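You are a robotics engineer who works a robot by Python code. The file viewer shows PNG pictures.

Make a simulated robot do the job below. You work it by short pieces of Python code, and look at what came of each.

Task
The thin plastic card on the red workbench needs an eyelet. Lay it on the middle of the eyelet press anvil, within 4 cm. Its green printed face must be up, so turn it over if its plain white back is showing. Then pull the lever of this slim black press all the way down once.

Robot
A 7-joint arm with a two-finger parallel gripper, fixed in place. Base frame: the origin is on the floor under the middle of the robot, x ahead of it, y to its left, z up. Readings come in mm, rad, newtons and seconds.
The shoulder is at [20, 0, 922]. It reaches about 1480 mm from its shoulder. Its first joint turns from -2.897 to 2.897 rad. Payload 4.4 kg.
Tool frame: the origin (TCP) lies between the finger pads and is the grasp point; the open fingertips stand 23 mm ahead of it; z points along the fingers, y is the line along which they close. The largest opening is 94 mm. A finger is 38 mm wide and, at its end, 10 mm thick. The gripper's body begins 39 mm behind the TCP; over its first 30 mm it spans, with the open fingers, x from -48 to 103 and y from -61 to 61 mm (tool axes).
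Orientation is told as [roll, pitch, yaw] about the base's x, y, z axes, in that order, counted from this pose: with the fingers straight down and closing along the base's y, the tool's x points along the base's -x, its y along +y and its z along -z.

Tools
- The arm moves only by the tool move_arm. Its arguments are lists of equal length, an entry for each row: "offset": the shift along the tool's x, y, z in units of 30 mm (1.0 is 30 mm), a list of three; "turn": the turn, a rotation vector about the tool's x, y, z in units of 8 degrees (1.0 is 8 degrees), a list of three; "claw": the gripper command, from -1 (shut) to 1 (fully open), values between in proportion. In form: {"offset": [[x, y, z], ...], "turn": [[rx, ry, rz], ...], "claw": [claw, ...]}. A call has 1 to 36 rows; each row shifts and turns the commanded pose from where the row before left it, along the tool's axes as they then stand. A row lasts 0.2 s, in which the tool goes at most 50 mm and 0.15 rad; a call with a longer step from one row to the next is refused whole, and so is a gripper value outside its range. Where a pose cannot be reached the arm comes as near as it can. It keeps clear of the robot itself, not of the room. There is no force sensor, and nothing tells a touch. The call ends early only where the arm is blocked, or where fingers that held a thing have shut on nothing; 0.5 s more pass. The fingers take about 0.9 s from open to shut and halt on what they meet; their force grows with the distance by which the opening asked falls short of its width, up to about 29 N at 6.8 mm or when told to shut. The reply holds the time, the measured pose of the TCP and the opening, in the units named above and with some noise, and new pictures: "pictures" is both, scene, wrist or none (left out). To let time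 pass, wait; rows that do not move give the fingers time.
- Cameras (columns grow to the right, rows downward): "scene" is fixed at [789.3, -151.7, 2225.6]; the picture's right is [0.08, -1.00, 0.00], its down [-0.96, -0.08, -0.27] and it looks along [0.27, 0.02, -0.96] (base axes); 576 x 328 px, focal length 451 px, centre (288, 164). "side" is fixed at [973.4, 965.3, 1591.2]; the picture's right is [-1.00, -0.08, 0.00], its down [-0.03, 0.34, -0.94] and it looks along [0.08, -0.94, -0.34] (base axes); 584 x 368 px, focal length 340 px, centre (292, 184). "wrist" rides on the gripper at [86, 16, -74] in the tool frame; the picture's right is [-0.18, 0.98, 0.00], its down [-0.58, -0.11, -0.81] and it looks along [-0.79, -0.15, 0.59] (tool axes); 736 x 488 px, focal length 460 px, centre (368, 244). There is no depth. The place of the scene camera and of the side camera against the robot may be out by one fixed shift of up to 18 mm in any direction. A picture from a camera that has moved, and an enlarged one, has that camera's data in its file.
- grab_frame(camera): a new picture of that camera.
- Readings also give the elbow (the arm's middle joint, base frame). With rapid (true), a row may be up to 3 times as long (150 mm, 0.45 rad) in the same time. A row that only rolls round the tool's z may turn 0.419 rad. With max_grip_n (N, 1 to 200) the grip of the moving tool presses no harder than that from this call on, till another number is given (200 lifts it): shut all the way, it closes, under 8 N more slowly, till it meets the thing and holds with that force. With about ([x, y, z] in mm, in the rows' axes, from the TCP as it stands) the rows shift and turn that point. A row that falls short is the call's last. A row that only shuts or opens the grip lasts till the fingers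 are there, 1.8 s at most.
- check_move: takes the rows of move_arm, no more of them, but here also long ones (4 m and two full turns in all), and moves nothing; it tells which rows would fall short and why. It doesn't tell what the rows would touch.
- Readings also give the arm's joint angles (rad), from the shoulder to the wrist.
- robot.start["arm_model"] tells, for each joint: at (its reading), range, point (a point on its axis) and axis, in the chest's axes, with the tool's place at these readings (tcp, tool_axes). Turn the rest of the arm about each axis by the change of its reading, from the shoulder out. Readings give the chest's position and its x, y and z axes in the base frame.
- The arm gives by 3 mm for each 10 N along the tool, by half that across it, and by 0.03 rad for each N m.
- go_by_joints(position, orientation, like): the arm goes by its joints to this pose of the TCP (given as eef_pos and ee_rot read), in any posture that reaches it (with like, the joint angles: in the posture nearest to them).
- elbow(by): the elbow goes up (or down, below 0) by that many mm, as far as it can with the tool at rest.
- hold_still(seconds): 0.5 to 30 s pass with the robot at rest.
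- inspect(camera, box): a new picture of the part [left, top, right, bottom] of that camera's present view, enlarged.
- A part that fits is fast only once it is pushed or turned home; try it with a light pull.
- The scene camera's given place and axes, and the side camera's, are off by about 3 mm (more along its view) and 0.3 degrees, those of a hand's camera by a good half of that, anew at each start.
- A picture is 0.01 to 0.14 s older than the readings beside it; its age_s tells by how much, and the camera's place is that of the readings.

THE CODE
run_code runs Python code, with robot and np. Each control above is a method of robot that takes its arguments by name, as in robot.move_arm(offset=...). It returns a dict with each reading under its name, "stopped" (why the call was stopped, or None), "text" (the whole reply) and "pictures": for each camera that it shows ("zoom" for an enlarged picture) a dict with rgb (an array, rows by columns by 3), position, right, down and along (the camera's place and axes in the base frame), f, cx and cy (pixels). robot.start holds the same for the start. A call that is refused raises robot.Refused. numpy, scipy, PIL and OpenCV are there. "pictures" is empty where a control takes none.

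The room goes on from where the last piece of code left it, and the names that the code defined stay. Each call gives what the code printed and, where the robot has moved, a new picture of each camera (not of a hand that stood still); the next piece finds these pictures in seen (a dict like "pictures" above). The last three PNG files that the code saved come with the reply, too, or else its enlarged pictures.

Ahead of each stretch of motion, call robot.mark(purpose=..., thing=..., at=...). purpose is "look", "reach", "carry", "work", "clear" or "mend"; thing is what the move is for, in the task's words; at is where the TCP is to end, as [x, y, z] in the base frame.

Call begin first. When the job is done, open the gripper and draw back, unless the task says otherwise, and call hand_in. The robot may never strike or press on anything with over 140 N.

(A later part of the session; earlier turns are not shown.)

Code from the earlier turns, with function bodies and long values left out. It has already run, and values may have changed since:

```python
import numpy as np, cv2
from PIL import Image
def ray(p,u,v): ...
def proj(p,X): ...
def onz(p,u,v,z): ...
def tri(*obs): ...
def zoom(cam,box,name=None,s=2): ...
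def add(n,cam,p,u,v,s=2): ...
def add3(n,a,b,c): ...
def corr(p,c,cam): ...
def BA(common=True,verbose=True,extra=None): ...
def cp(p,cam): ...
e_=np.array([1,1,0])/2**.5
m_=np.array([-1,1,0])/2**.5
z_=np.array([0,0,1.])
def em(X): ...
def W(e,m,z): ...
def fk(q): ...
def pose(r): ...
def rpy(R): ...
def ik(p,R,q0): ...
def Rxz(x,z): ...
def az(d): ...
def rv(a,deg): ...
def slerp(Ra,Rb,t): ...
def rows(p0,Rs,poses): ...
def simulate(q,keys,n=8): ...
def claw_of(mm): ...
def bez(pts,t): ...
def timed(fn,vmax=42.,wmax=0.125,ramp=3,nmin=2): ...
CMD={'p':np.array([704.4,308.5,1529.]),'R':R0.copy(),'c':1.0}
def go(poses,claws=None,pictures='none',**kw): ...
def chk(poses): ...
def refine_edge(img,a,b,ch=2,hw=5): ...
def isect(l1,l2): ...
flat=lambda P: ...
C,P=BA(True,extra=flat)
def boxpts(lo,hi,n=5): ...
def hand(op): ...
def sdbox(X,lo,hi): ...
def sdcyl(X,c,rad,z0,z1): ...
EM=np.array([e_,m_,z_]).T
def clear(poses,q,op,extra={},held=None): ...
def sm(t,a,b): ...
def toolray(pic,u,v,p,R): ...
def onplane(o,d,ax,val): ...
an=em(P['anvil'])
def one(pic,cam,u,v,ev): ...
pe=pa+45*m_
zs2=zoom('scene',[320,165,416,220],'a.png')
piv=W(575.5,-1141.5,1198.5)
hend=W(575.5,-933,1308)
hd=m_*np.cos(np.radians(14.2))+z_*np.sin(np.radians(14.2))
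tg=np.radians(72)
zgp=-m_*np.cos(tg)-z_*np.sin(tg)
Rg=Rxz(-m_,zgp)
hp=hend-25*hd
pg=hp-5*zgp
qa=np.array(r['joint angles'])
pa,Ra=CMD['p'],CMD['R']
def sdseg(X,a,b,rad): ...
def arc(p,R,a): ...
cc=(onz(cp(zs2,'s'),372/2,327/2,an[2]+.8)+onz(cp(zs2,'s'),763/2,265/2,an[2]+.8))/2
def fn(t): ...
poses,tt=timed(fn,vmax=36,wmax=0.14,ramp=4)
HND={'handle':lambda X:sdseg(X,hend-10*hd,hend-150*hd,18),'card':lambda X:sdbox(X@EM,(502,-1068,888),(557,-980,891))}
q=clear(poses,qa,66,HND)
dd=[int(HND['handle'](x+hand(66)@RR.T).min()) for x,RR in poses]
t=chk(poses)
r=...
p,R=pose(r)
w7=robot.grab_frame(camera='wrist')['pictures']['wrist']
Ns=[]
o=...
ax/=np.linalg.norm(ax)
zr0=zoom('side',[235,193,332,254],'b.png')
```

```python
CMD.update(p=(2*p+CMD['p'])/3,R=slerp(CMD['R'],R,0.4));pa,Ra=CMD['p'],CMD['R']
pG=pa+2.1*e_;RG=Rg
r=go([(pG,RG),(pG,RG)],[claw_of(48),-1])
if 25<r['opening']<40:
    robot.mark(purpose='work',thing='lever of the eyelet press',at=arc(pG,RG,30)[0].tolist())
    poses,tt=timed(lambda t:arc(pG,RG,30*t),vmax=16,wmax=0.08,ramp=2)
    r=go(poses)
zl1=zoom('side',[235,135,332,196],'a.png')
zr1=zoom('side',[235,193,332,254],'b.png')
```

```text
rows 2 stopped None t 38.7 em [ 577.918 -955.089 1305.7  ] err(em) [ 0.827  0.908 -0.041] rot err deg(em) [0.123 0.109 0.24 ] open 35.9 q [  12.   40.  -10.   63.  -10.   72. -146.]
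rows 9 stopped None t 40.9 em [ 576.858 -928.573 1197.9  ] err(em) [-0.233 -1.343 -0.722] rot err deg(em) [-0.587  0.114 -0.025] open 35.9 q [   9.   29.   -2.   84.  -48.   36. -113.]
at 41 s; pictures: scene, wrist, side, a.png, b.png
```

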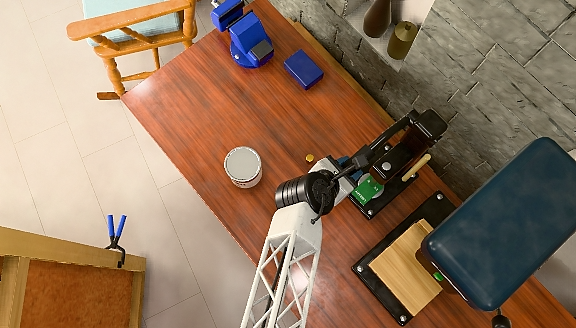

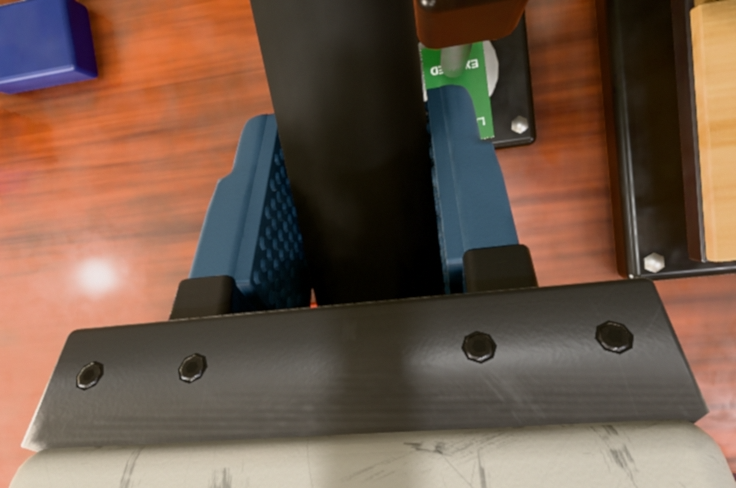

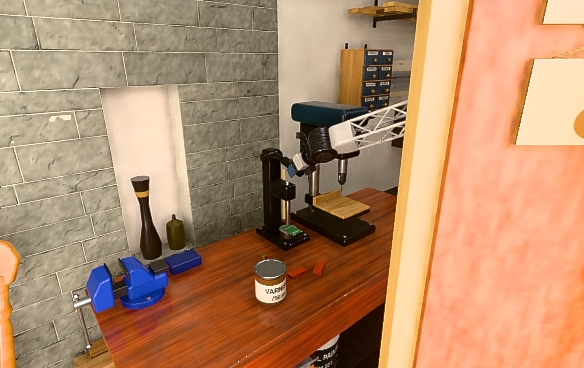

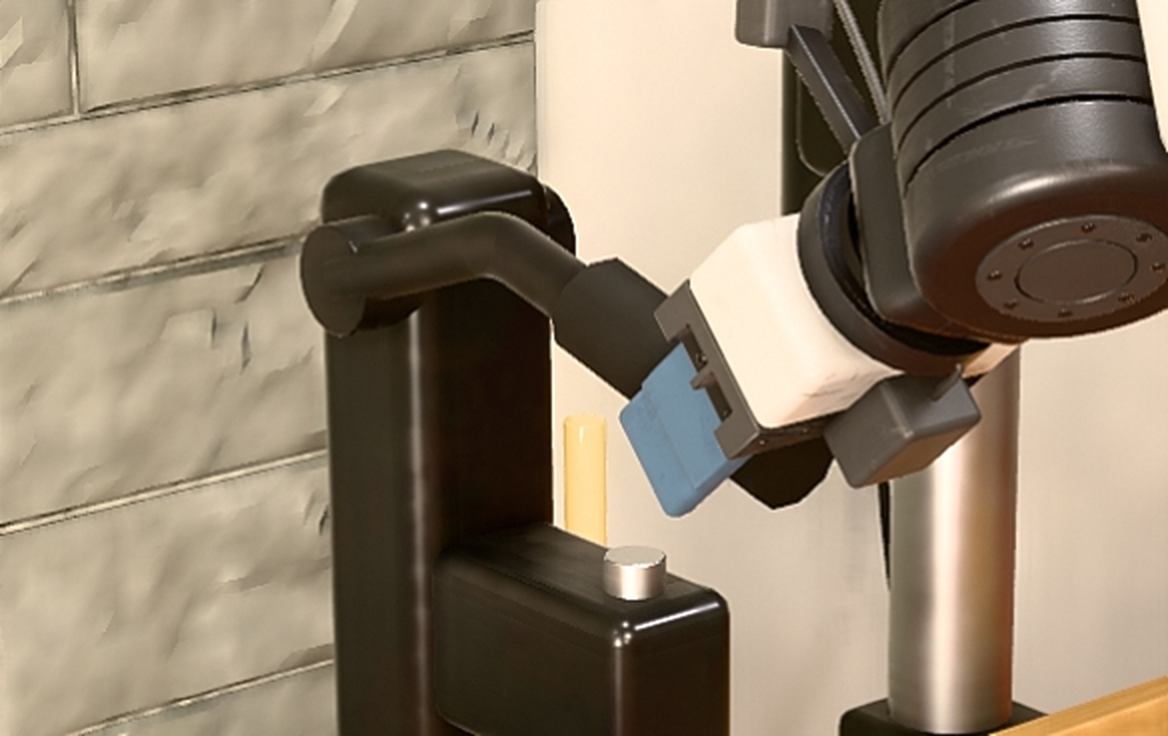

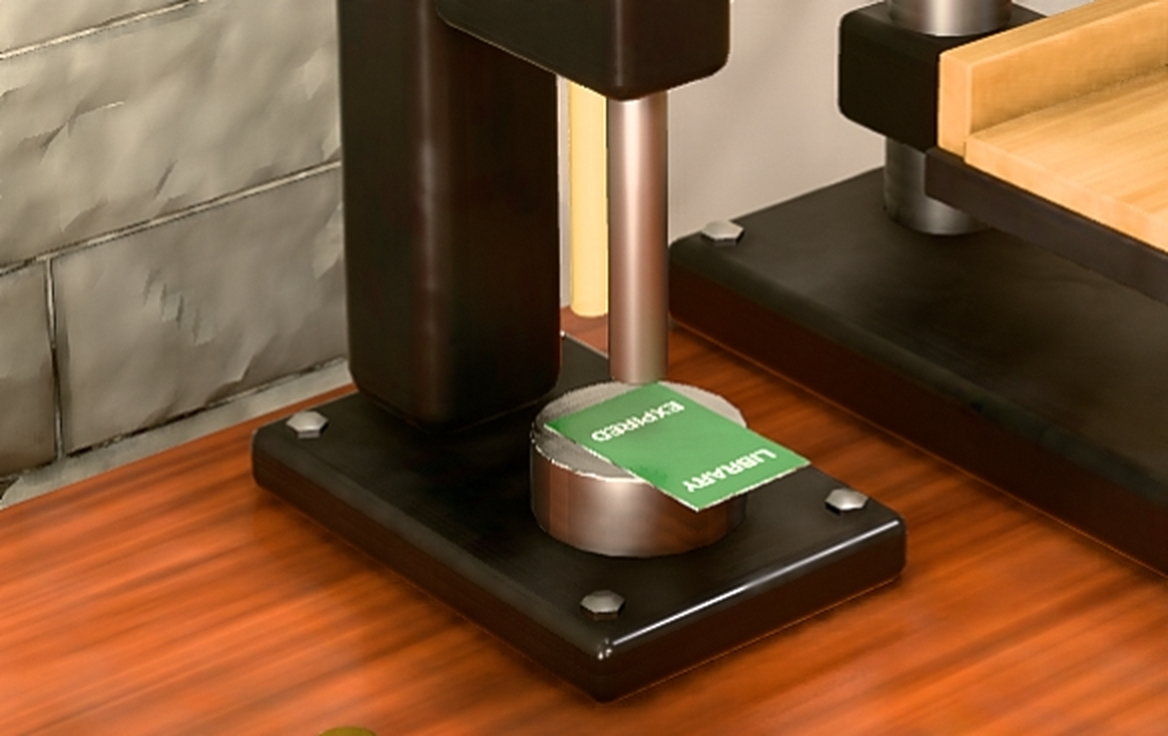

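```python
def ang(r):
    p,R=pose(r);a=em(p-piv);b=em(pG-piv)
    return np.degrees(np.arctan2(b[2],b[1])-np.arctan2(a[2],a[1])),np.hypot(a[1],a[2])-np.hypot(b[1],b[2])
def ramz(pic,v):
    o,d=ray(cp(pic,'d'),638/2,v/2);h=np.linalg.norm(P['anvil'][:2]-o[:2])-11
    return (o+d*h/np.linalg.norm(d[:2]))[2]-an[2]
print(ang(r),ramz(zr0,341),ramz(zr1,384))
robot.mark(purpose='work',thing='lever of the eyelet press',at=arc(pG,RG,70)[0].tolist())
poses,tt=timed(lambda t:arc(pG,RG,30+33*t),vmax=16,wmax=0.08,ramp=2.5)
r=go(poses);print(ang(r))
zl1=zoom('side',[235,145,332,206],'a.png')
zr1=zoom('side',[235,193,332,254],'b.png')
zs3=zoom('scene',[320,140,440,208],'c.png')
```

```text
(np.float64(30.194007586755745), np.float64(-1.3426651954627289)) 41.33566620456588 24.163480991842334
rows 10 stopped None t 43.3 em [ 576.787 -961.453 1085.5  ] err(em) [-0.304  0.278  3.598] rot err deg(em) [-0.648  0.167 -0.17 ] open 35.9 q [   9.   36.   -2.   93. -122.   44.  -43.]
(np.float64(62.14552259106991), np.float64(-1.7011565528071912))
at 43 s; pictures: scene, wrist, side, a.png, b.png, c.png
```

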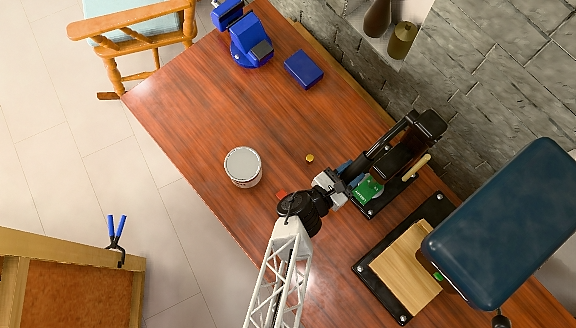

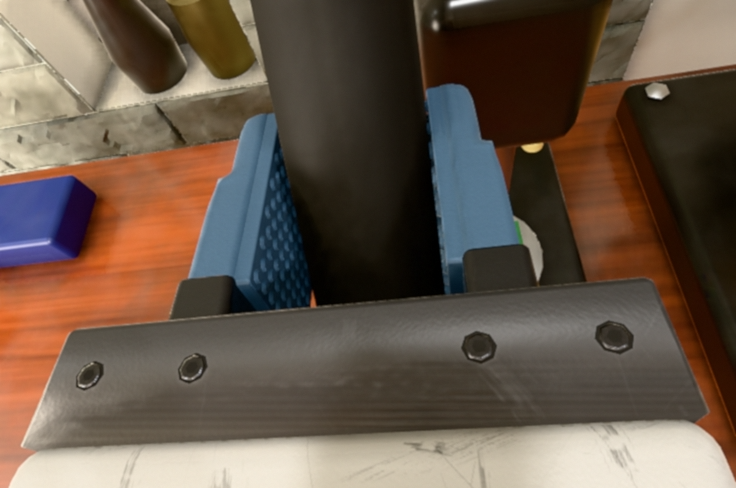

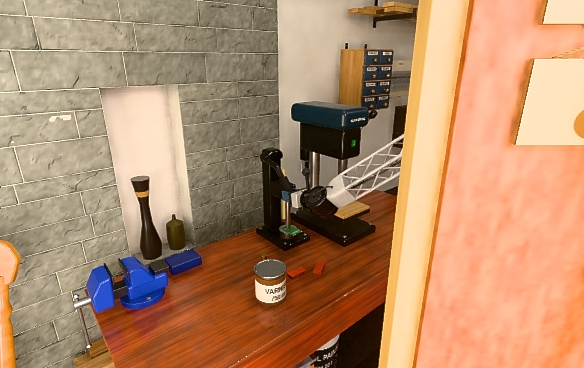

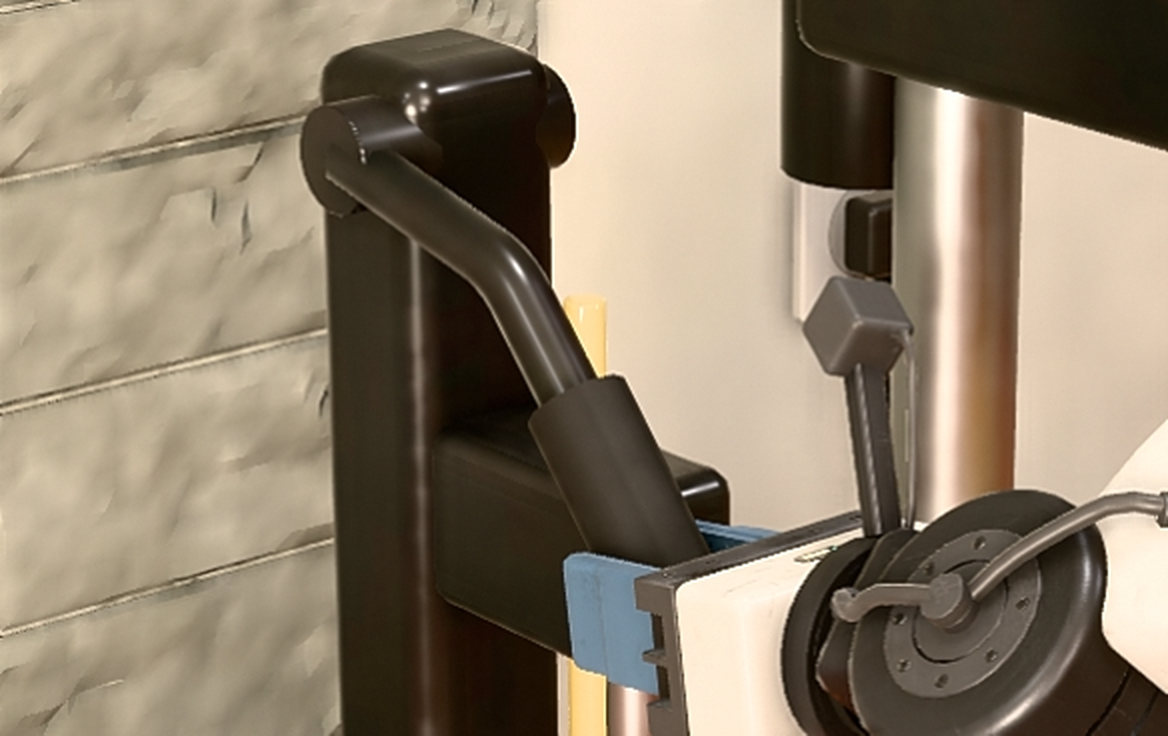

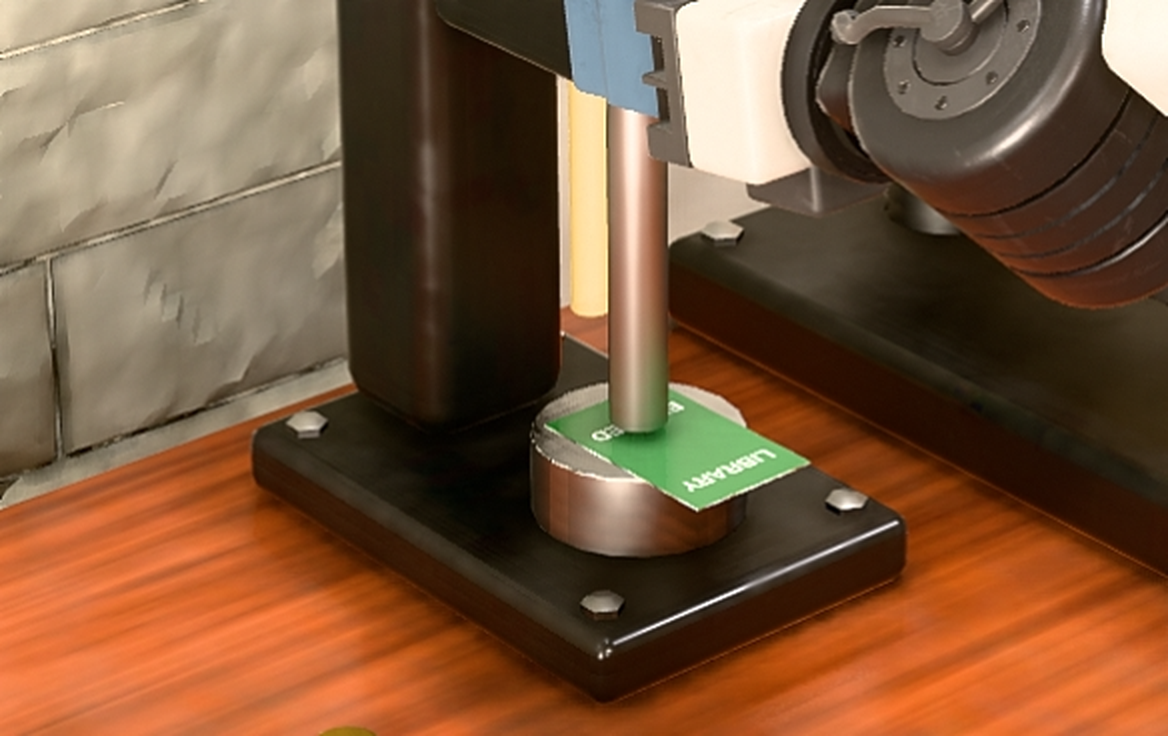

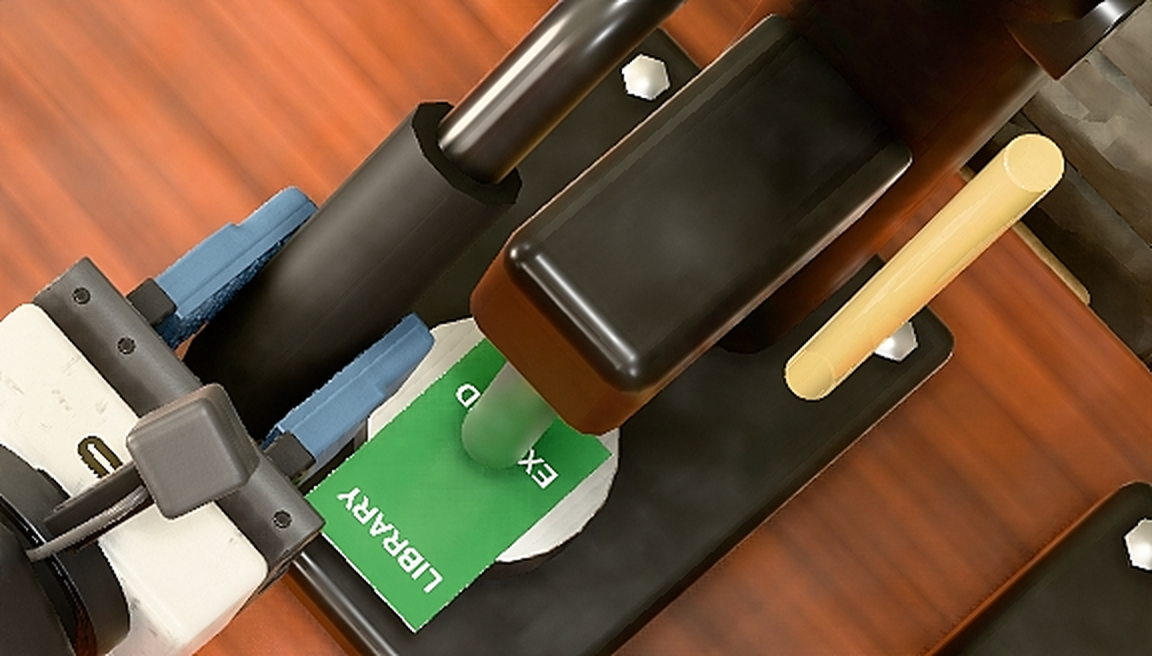

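```python
print(ramz(zr1,432))
zl1b=zl1
r=go([arc(pG,RG,a) for a in (64.5,66.5,68,69,69.7)]);print(ang(r))
zl2=zoom('side',[235,145,332,206],'a.png')
zr2=zoom('side',[235,193,332,254],'b.png')
zs4=zoom('scene',[320,140,440,208],'c.png')
```

```text
4.83354027967539
rows 5 stopped None t 44.6 em [ 576.363 -971.635 1069.1  ] err(em) [-0.728  4.927  7.376] rot err deg(em) [ 0.088  0.182 -0.237] open 35.4 q [   9.   38.   -1.   92. -129.   49.  -37.]
(np.float64(67.33210246222393), np.float64(-0.7332241570358633))
at 45 s; pictures: scene, wrist, side, a.png, b.png, c.png
```

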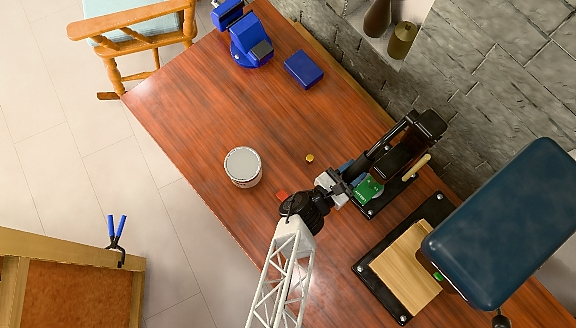

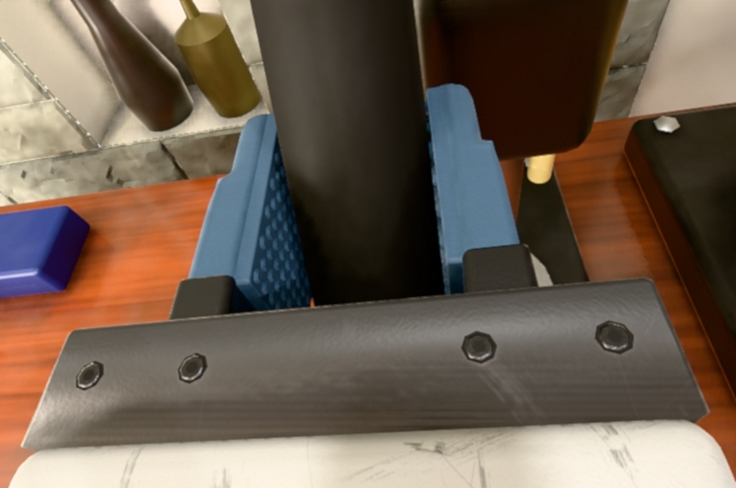

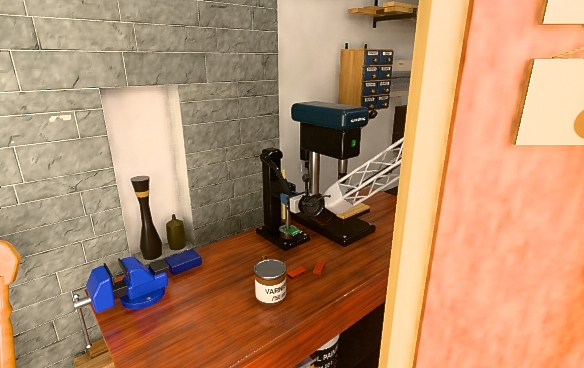

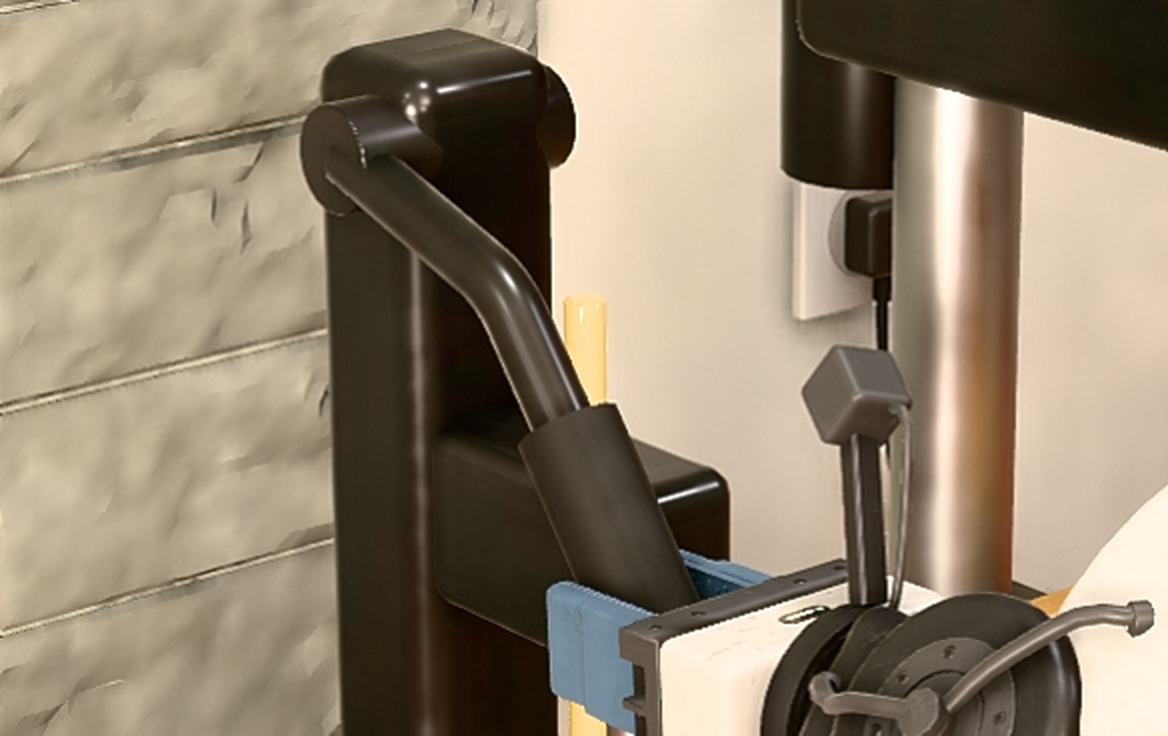

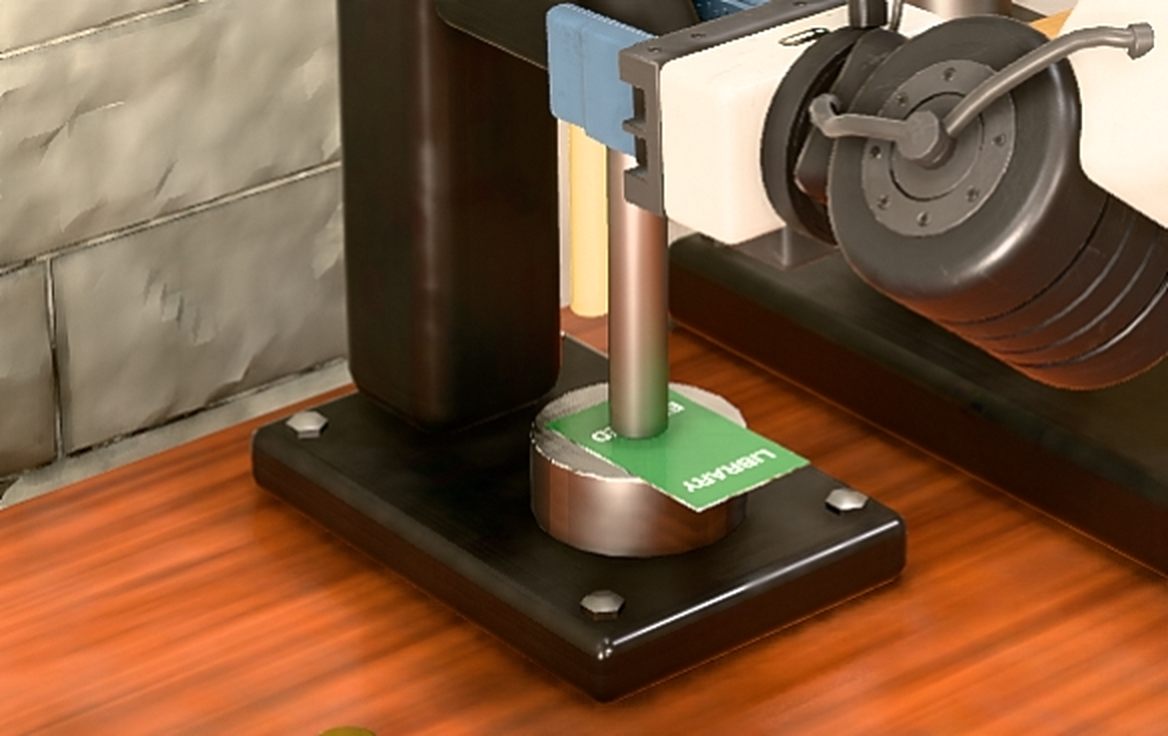

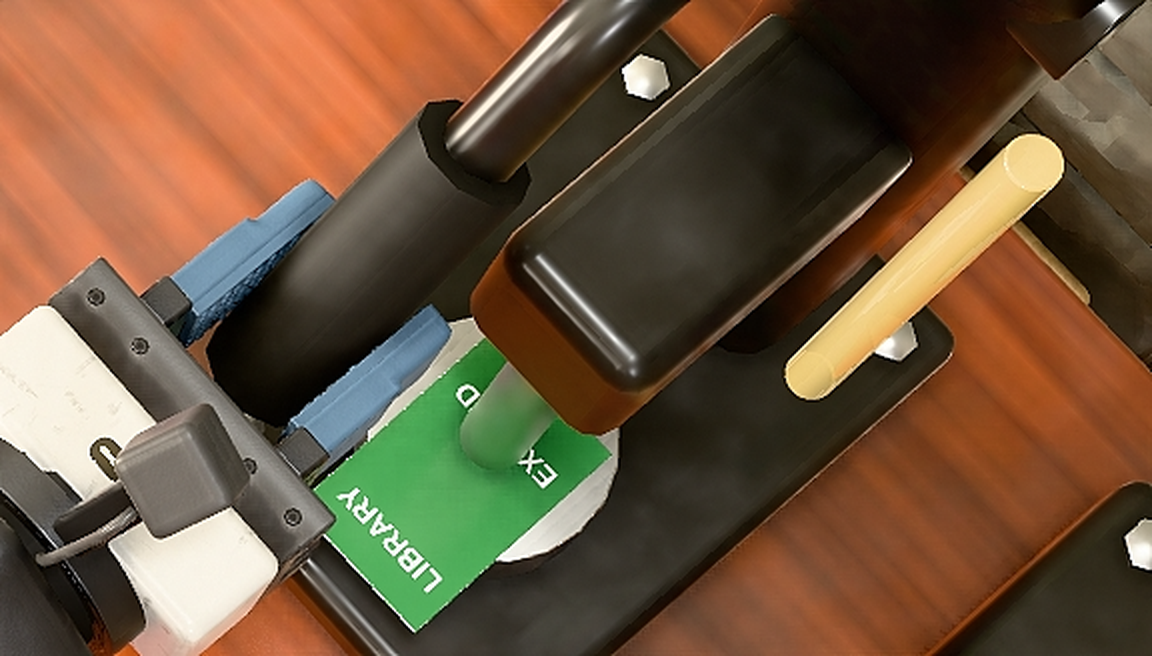

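```python
ims=[z['rgb'][180:270,260:420] for z in (zr1,zr2)]
Image.fromarray(np.vstack(ims)).resize((960,1080),Image.BICUBIC).save('a.png')
def edgev(img,u0,u1,v0,v1,w):
    I=(img[v0:v1,u0:u1].astype(float)@np.array(w)).mean(1);g=np.abs(np.diff(I));g=np.maximum(g-.3*g.max(),0);return v0+1+(g@np.arange(len(g)))/g.sum()
for z in (zr0,zr1,zr2):
    l=refine_edge(z['rgb'],(352,253),(402,232),ch=(-1,1,0),hw=3)
    l2=refine_edge(z['rgb'],(276,212),(302,201),ch=(-1,1,0),hw=3)
    print('card edges',-(l[0]*377+l[2])/l[1],-(l2[0]*290+l2[2])/l2[1],'ram',edgev(z['rgb'],316,324,210,226,(-1,1,0)))
def levang(pic,u,v):
    x=one(pic,'d',u,v,577);return np.degrees(np.arctan2(x[2]-1201,x[1]+1140)),np.hypot(x[2]-1201,x[1]+1140)
print(levang(zl1b,(529+624)/2,(421+378)/2),levang(zl2,(519+616)/2,(446+406)/2))
```

```text
card edges 242.62852189621242 205.1874683992501 ram 213.6776119402985
card edges 242.68677347187344 205.201699407763 ram 216.40393626991565
card edges 242.80985661436878 205.4148987886673 ram 219.4296577946768
(np.float64(-24.49241166285237), np.float64(138.54777075073625)) (np.float64(-29.36428588656324), np.float64(138.89647264235958))
at 45 s; pictures: a.png
```

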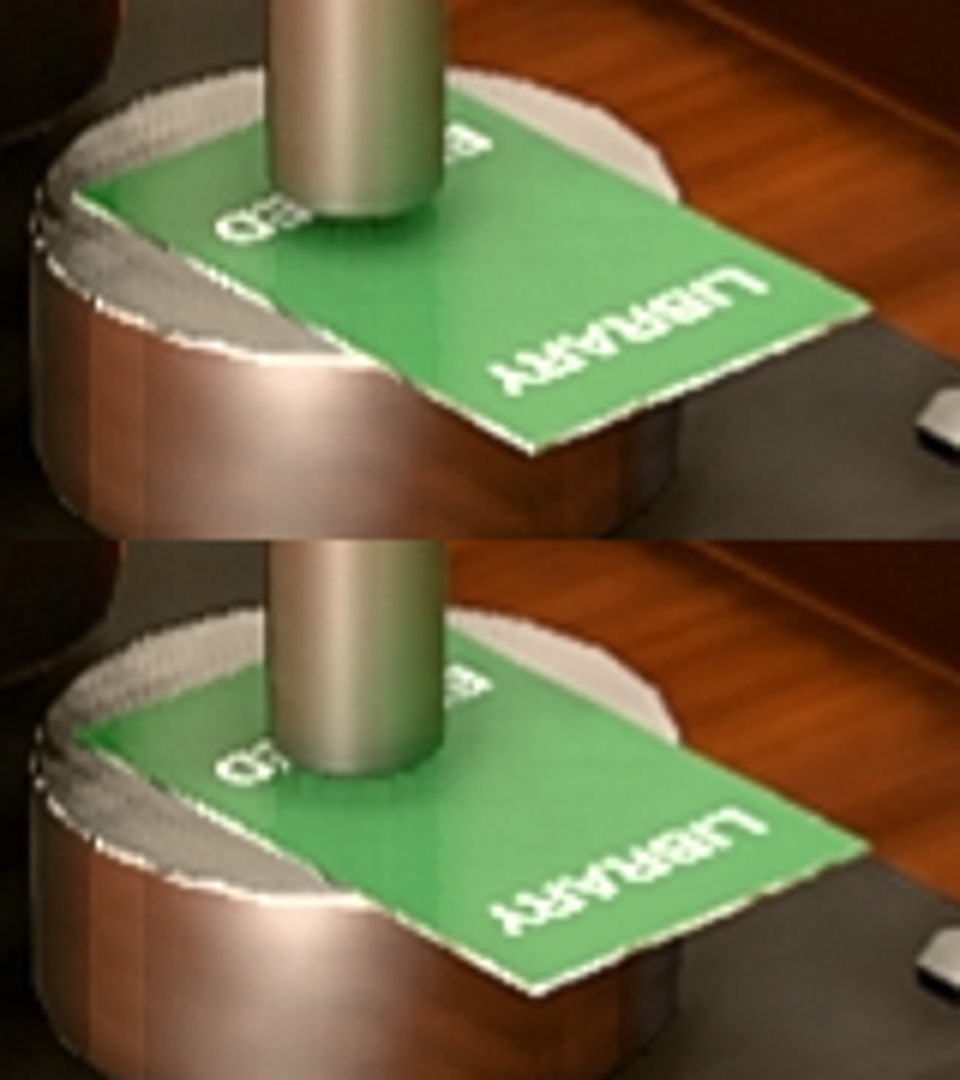

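```python
robot.mark(purpose='work',thing='lever of the eyelet press',at=arc(pG,RG,0.6)[0].tolist())
poses,tt=timed(lambda t:arc(pG,RG,69.7+(0.6-69.7)*t),vmax=20,wmax=0.1,ramp=3)
r=go(poses);print(ang(r))
zl3=zoom('side',[235,125,332,186],'a.png')
zr3=zoom('side',[235,193,332,254],'b.png')
```

```text
rows 16 stopped None t 48.2 em [ 576.999 -950.634 1303.6  ] err(em) [-0.092  4.25  -0.192] rot err deg(em) [-0.021  0.109  0.01 ] open 35.8 q [  12.   40.  -12.   65.  -10.   71. -145.]
(np.float64(1.1932159626907795), np.float64(3.6183152899184847))
at 48 s; pictures: scene, wrist, side, a.png, b.png
```

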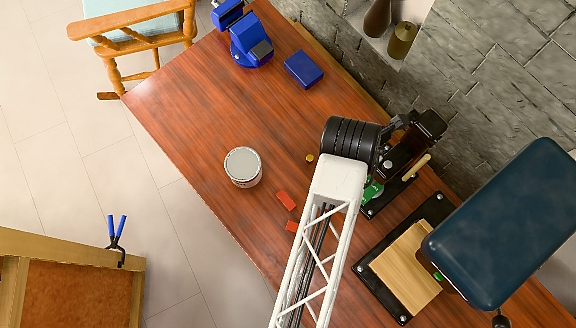

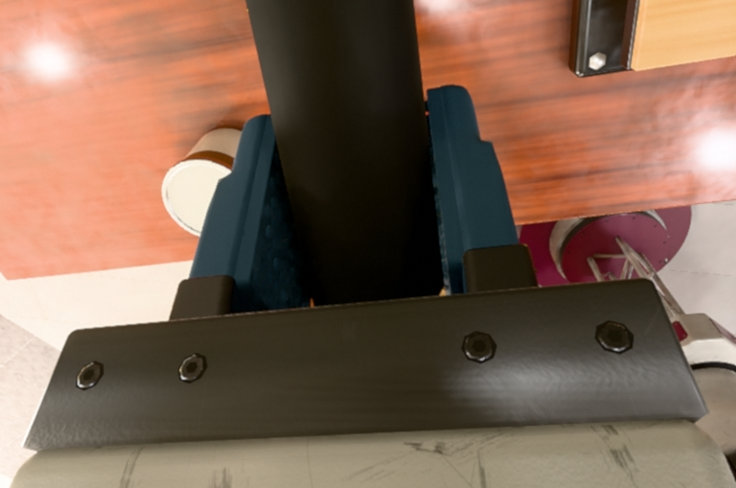

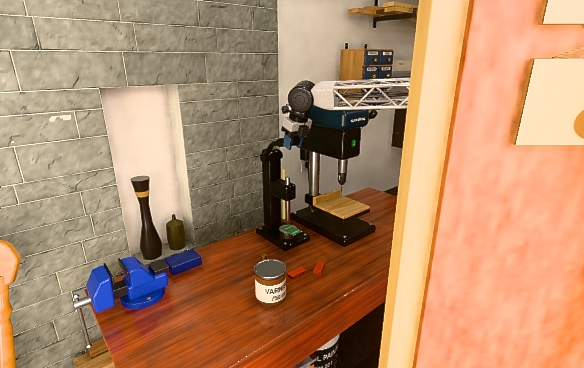

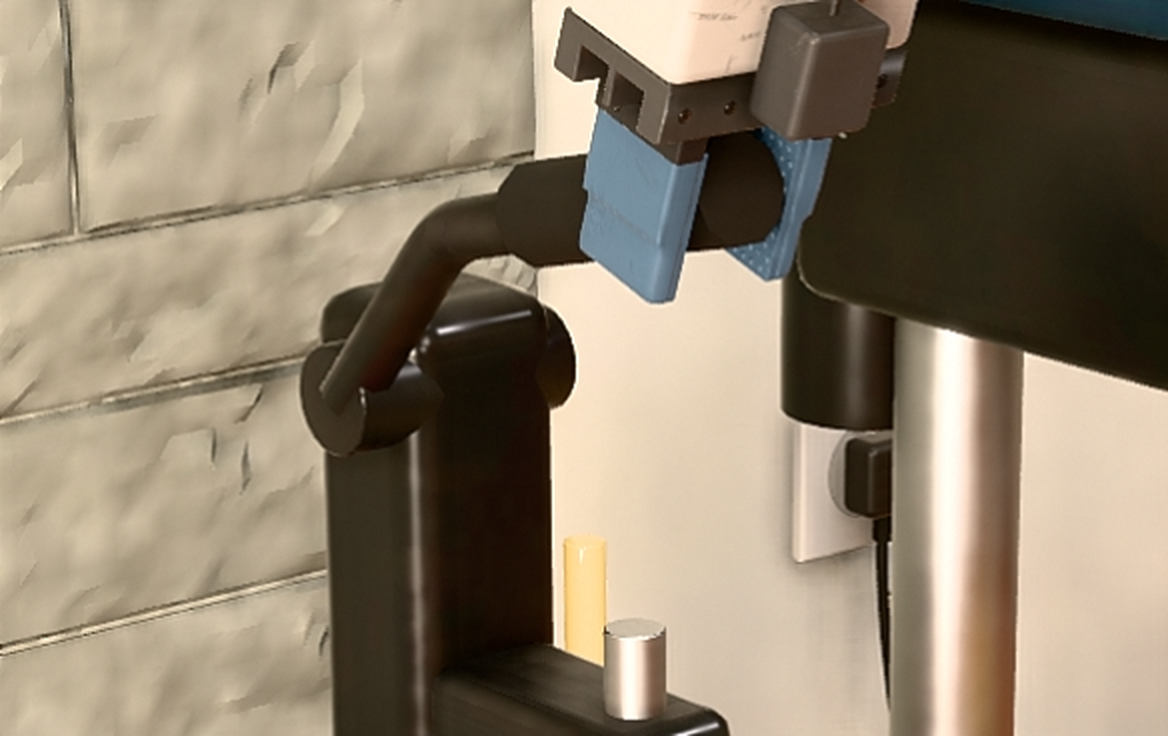

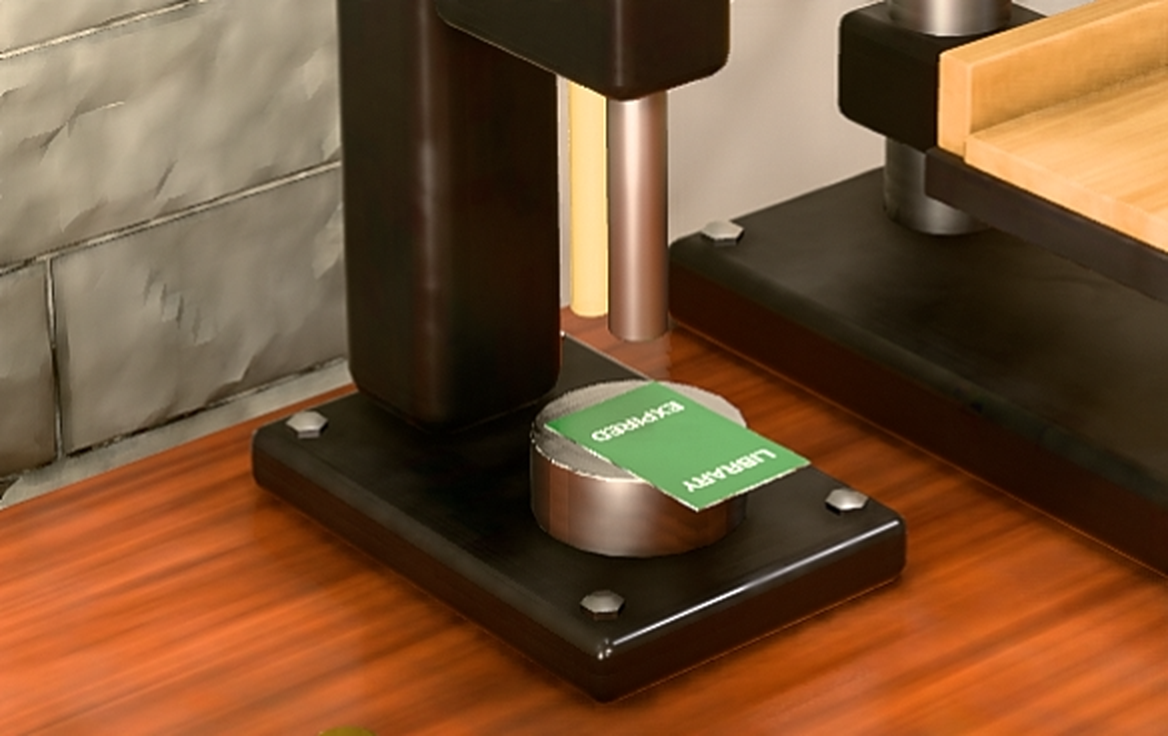

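```python
p,R=pose(r);CMD.update(p=p,R=slerp(CMD['R'],R,.5));pa,Ra=CMD['p'],CMD['R']
pe=pa+150*m_+80*z_+30*e_
poses,tt=timed(lambda t:(bez([pa,pa+50*m_+65*z_,pe],t),Ra),vmax=32,ramp=3)
poses=[(pa,Ra)]+poses
clear(poses,r['joint angles'],94,HND)
robot.mark(purpose='clear',thing='lever of the eyelet press',at=pe.tolist())
r=go(poses,[1]*len(poses))
zs5=zoom('scene',[320,165,416,220],'a.png')
zd5=zoom('side',[200,125,400,315],'b.png')
```

```text
{('drill', 'hand'): (124, 0), ('drill', 'arm'): (65, 0), ('column', 'hand'): (127, 0), ('handle', 'hand'): (17, 0), ('handle', 'arm'): (100, 0)}
[   6.   30.  -13.   65.  -12.   71. -145.] [  12.   40.  -13.   75.  -10.   74. -139.]
rows 10 stopped None t 51.4 em [ 607.546 -805.819 1382.6  ] err(em) [ 0.547 -5.185 -1.   ] rot err deg(em) [-0.125 -0.     0.08 ] open 94.2 q [   6.   30.  -12.   74.  -12.   74. -139.]
at 51 s; pictures: scene, wrist, side, a.png, b.png
```

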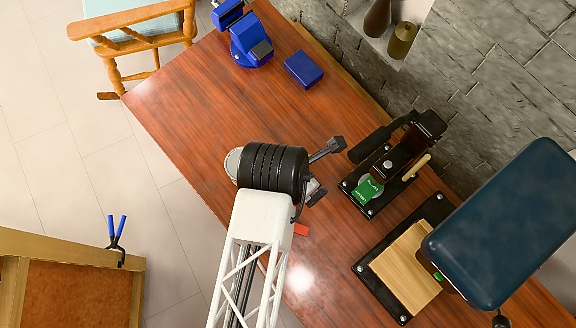

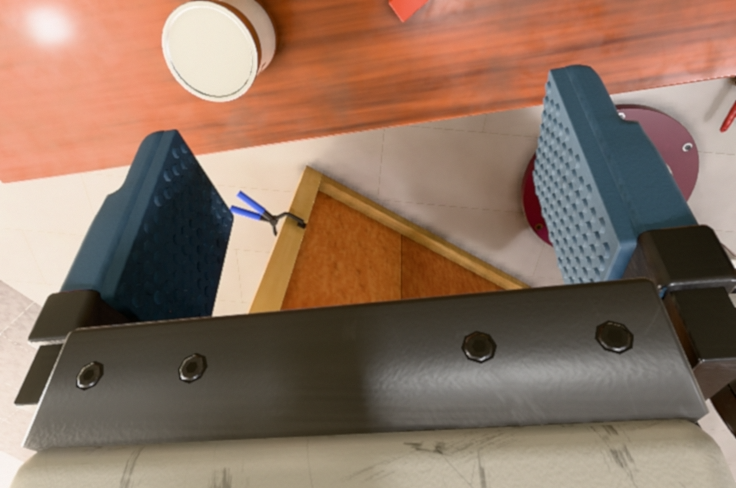

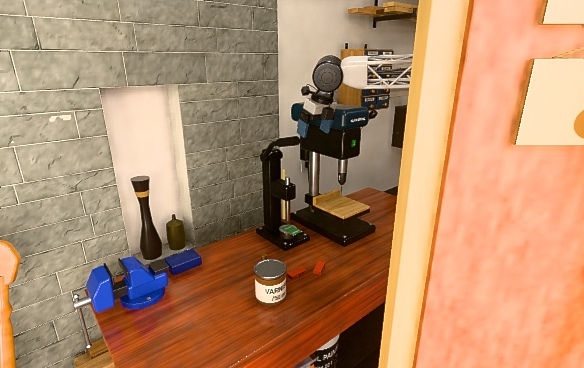

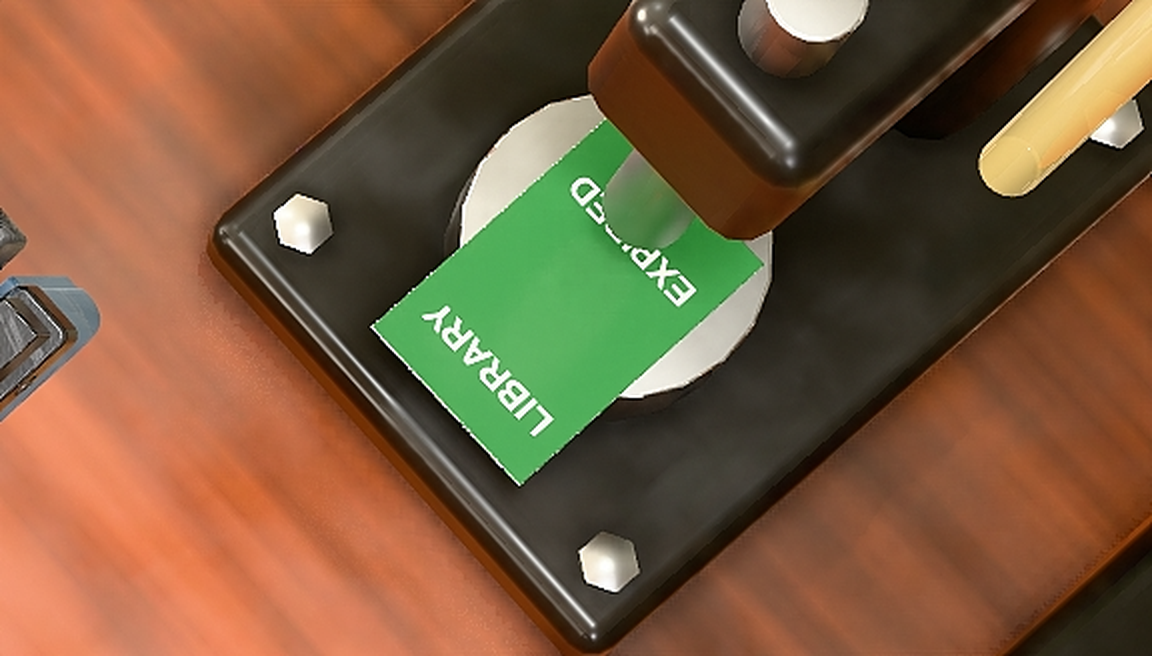

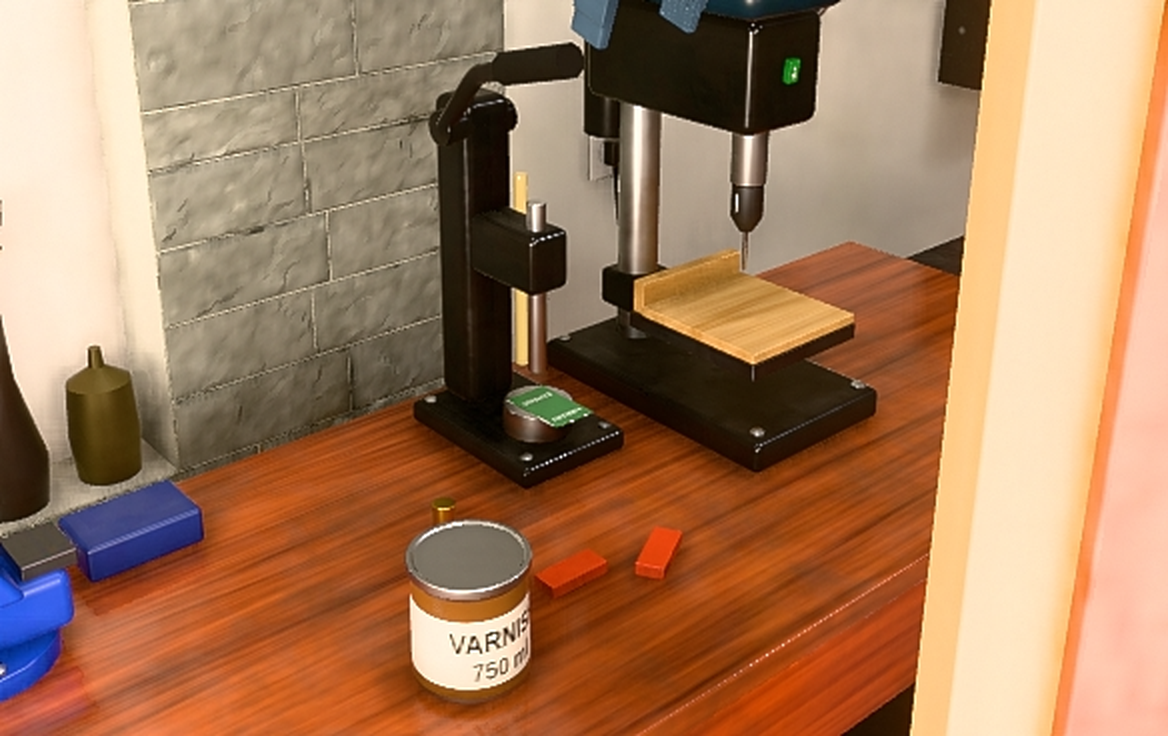

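Request:
hand_in()

```text
Handed in.
```

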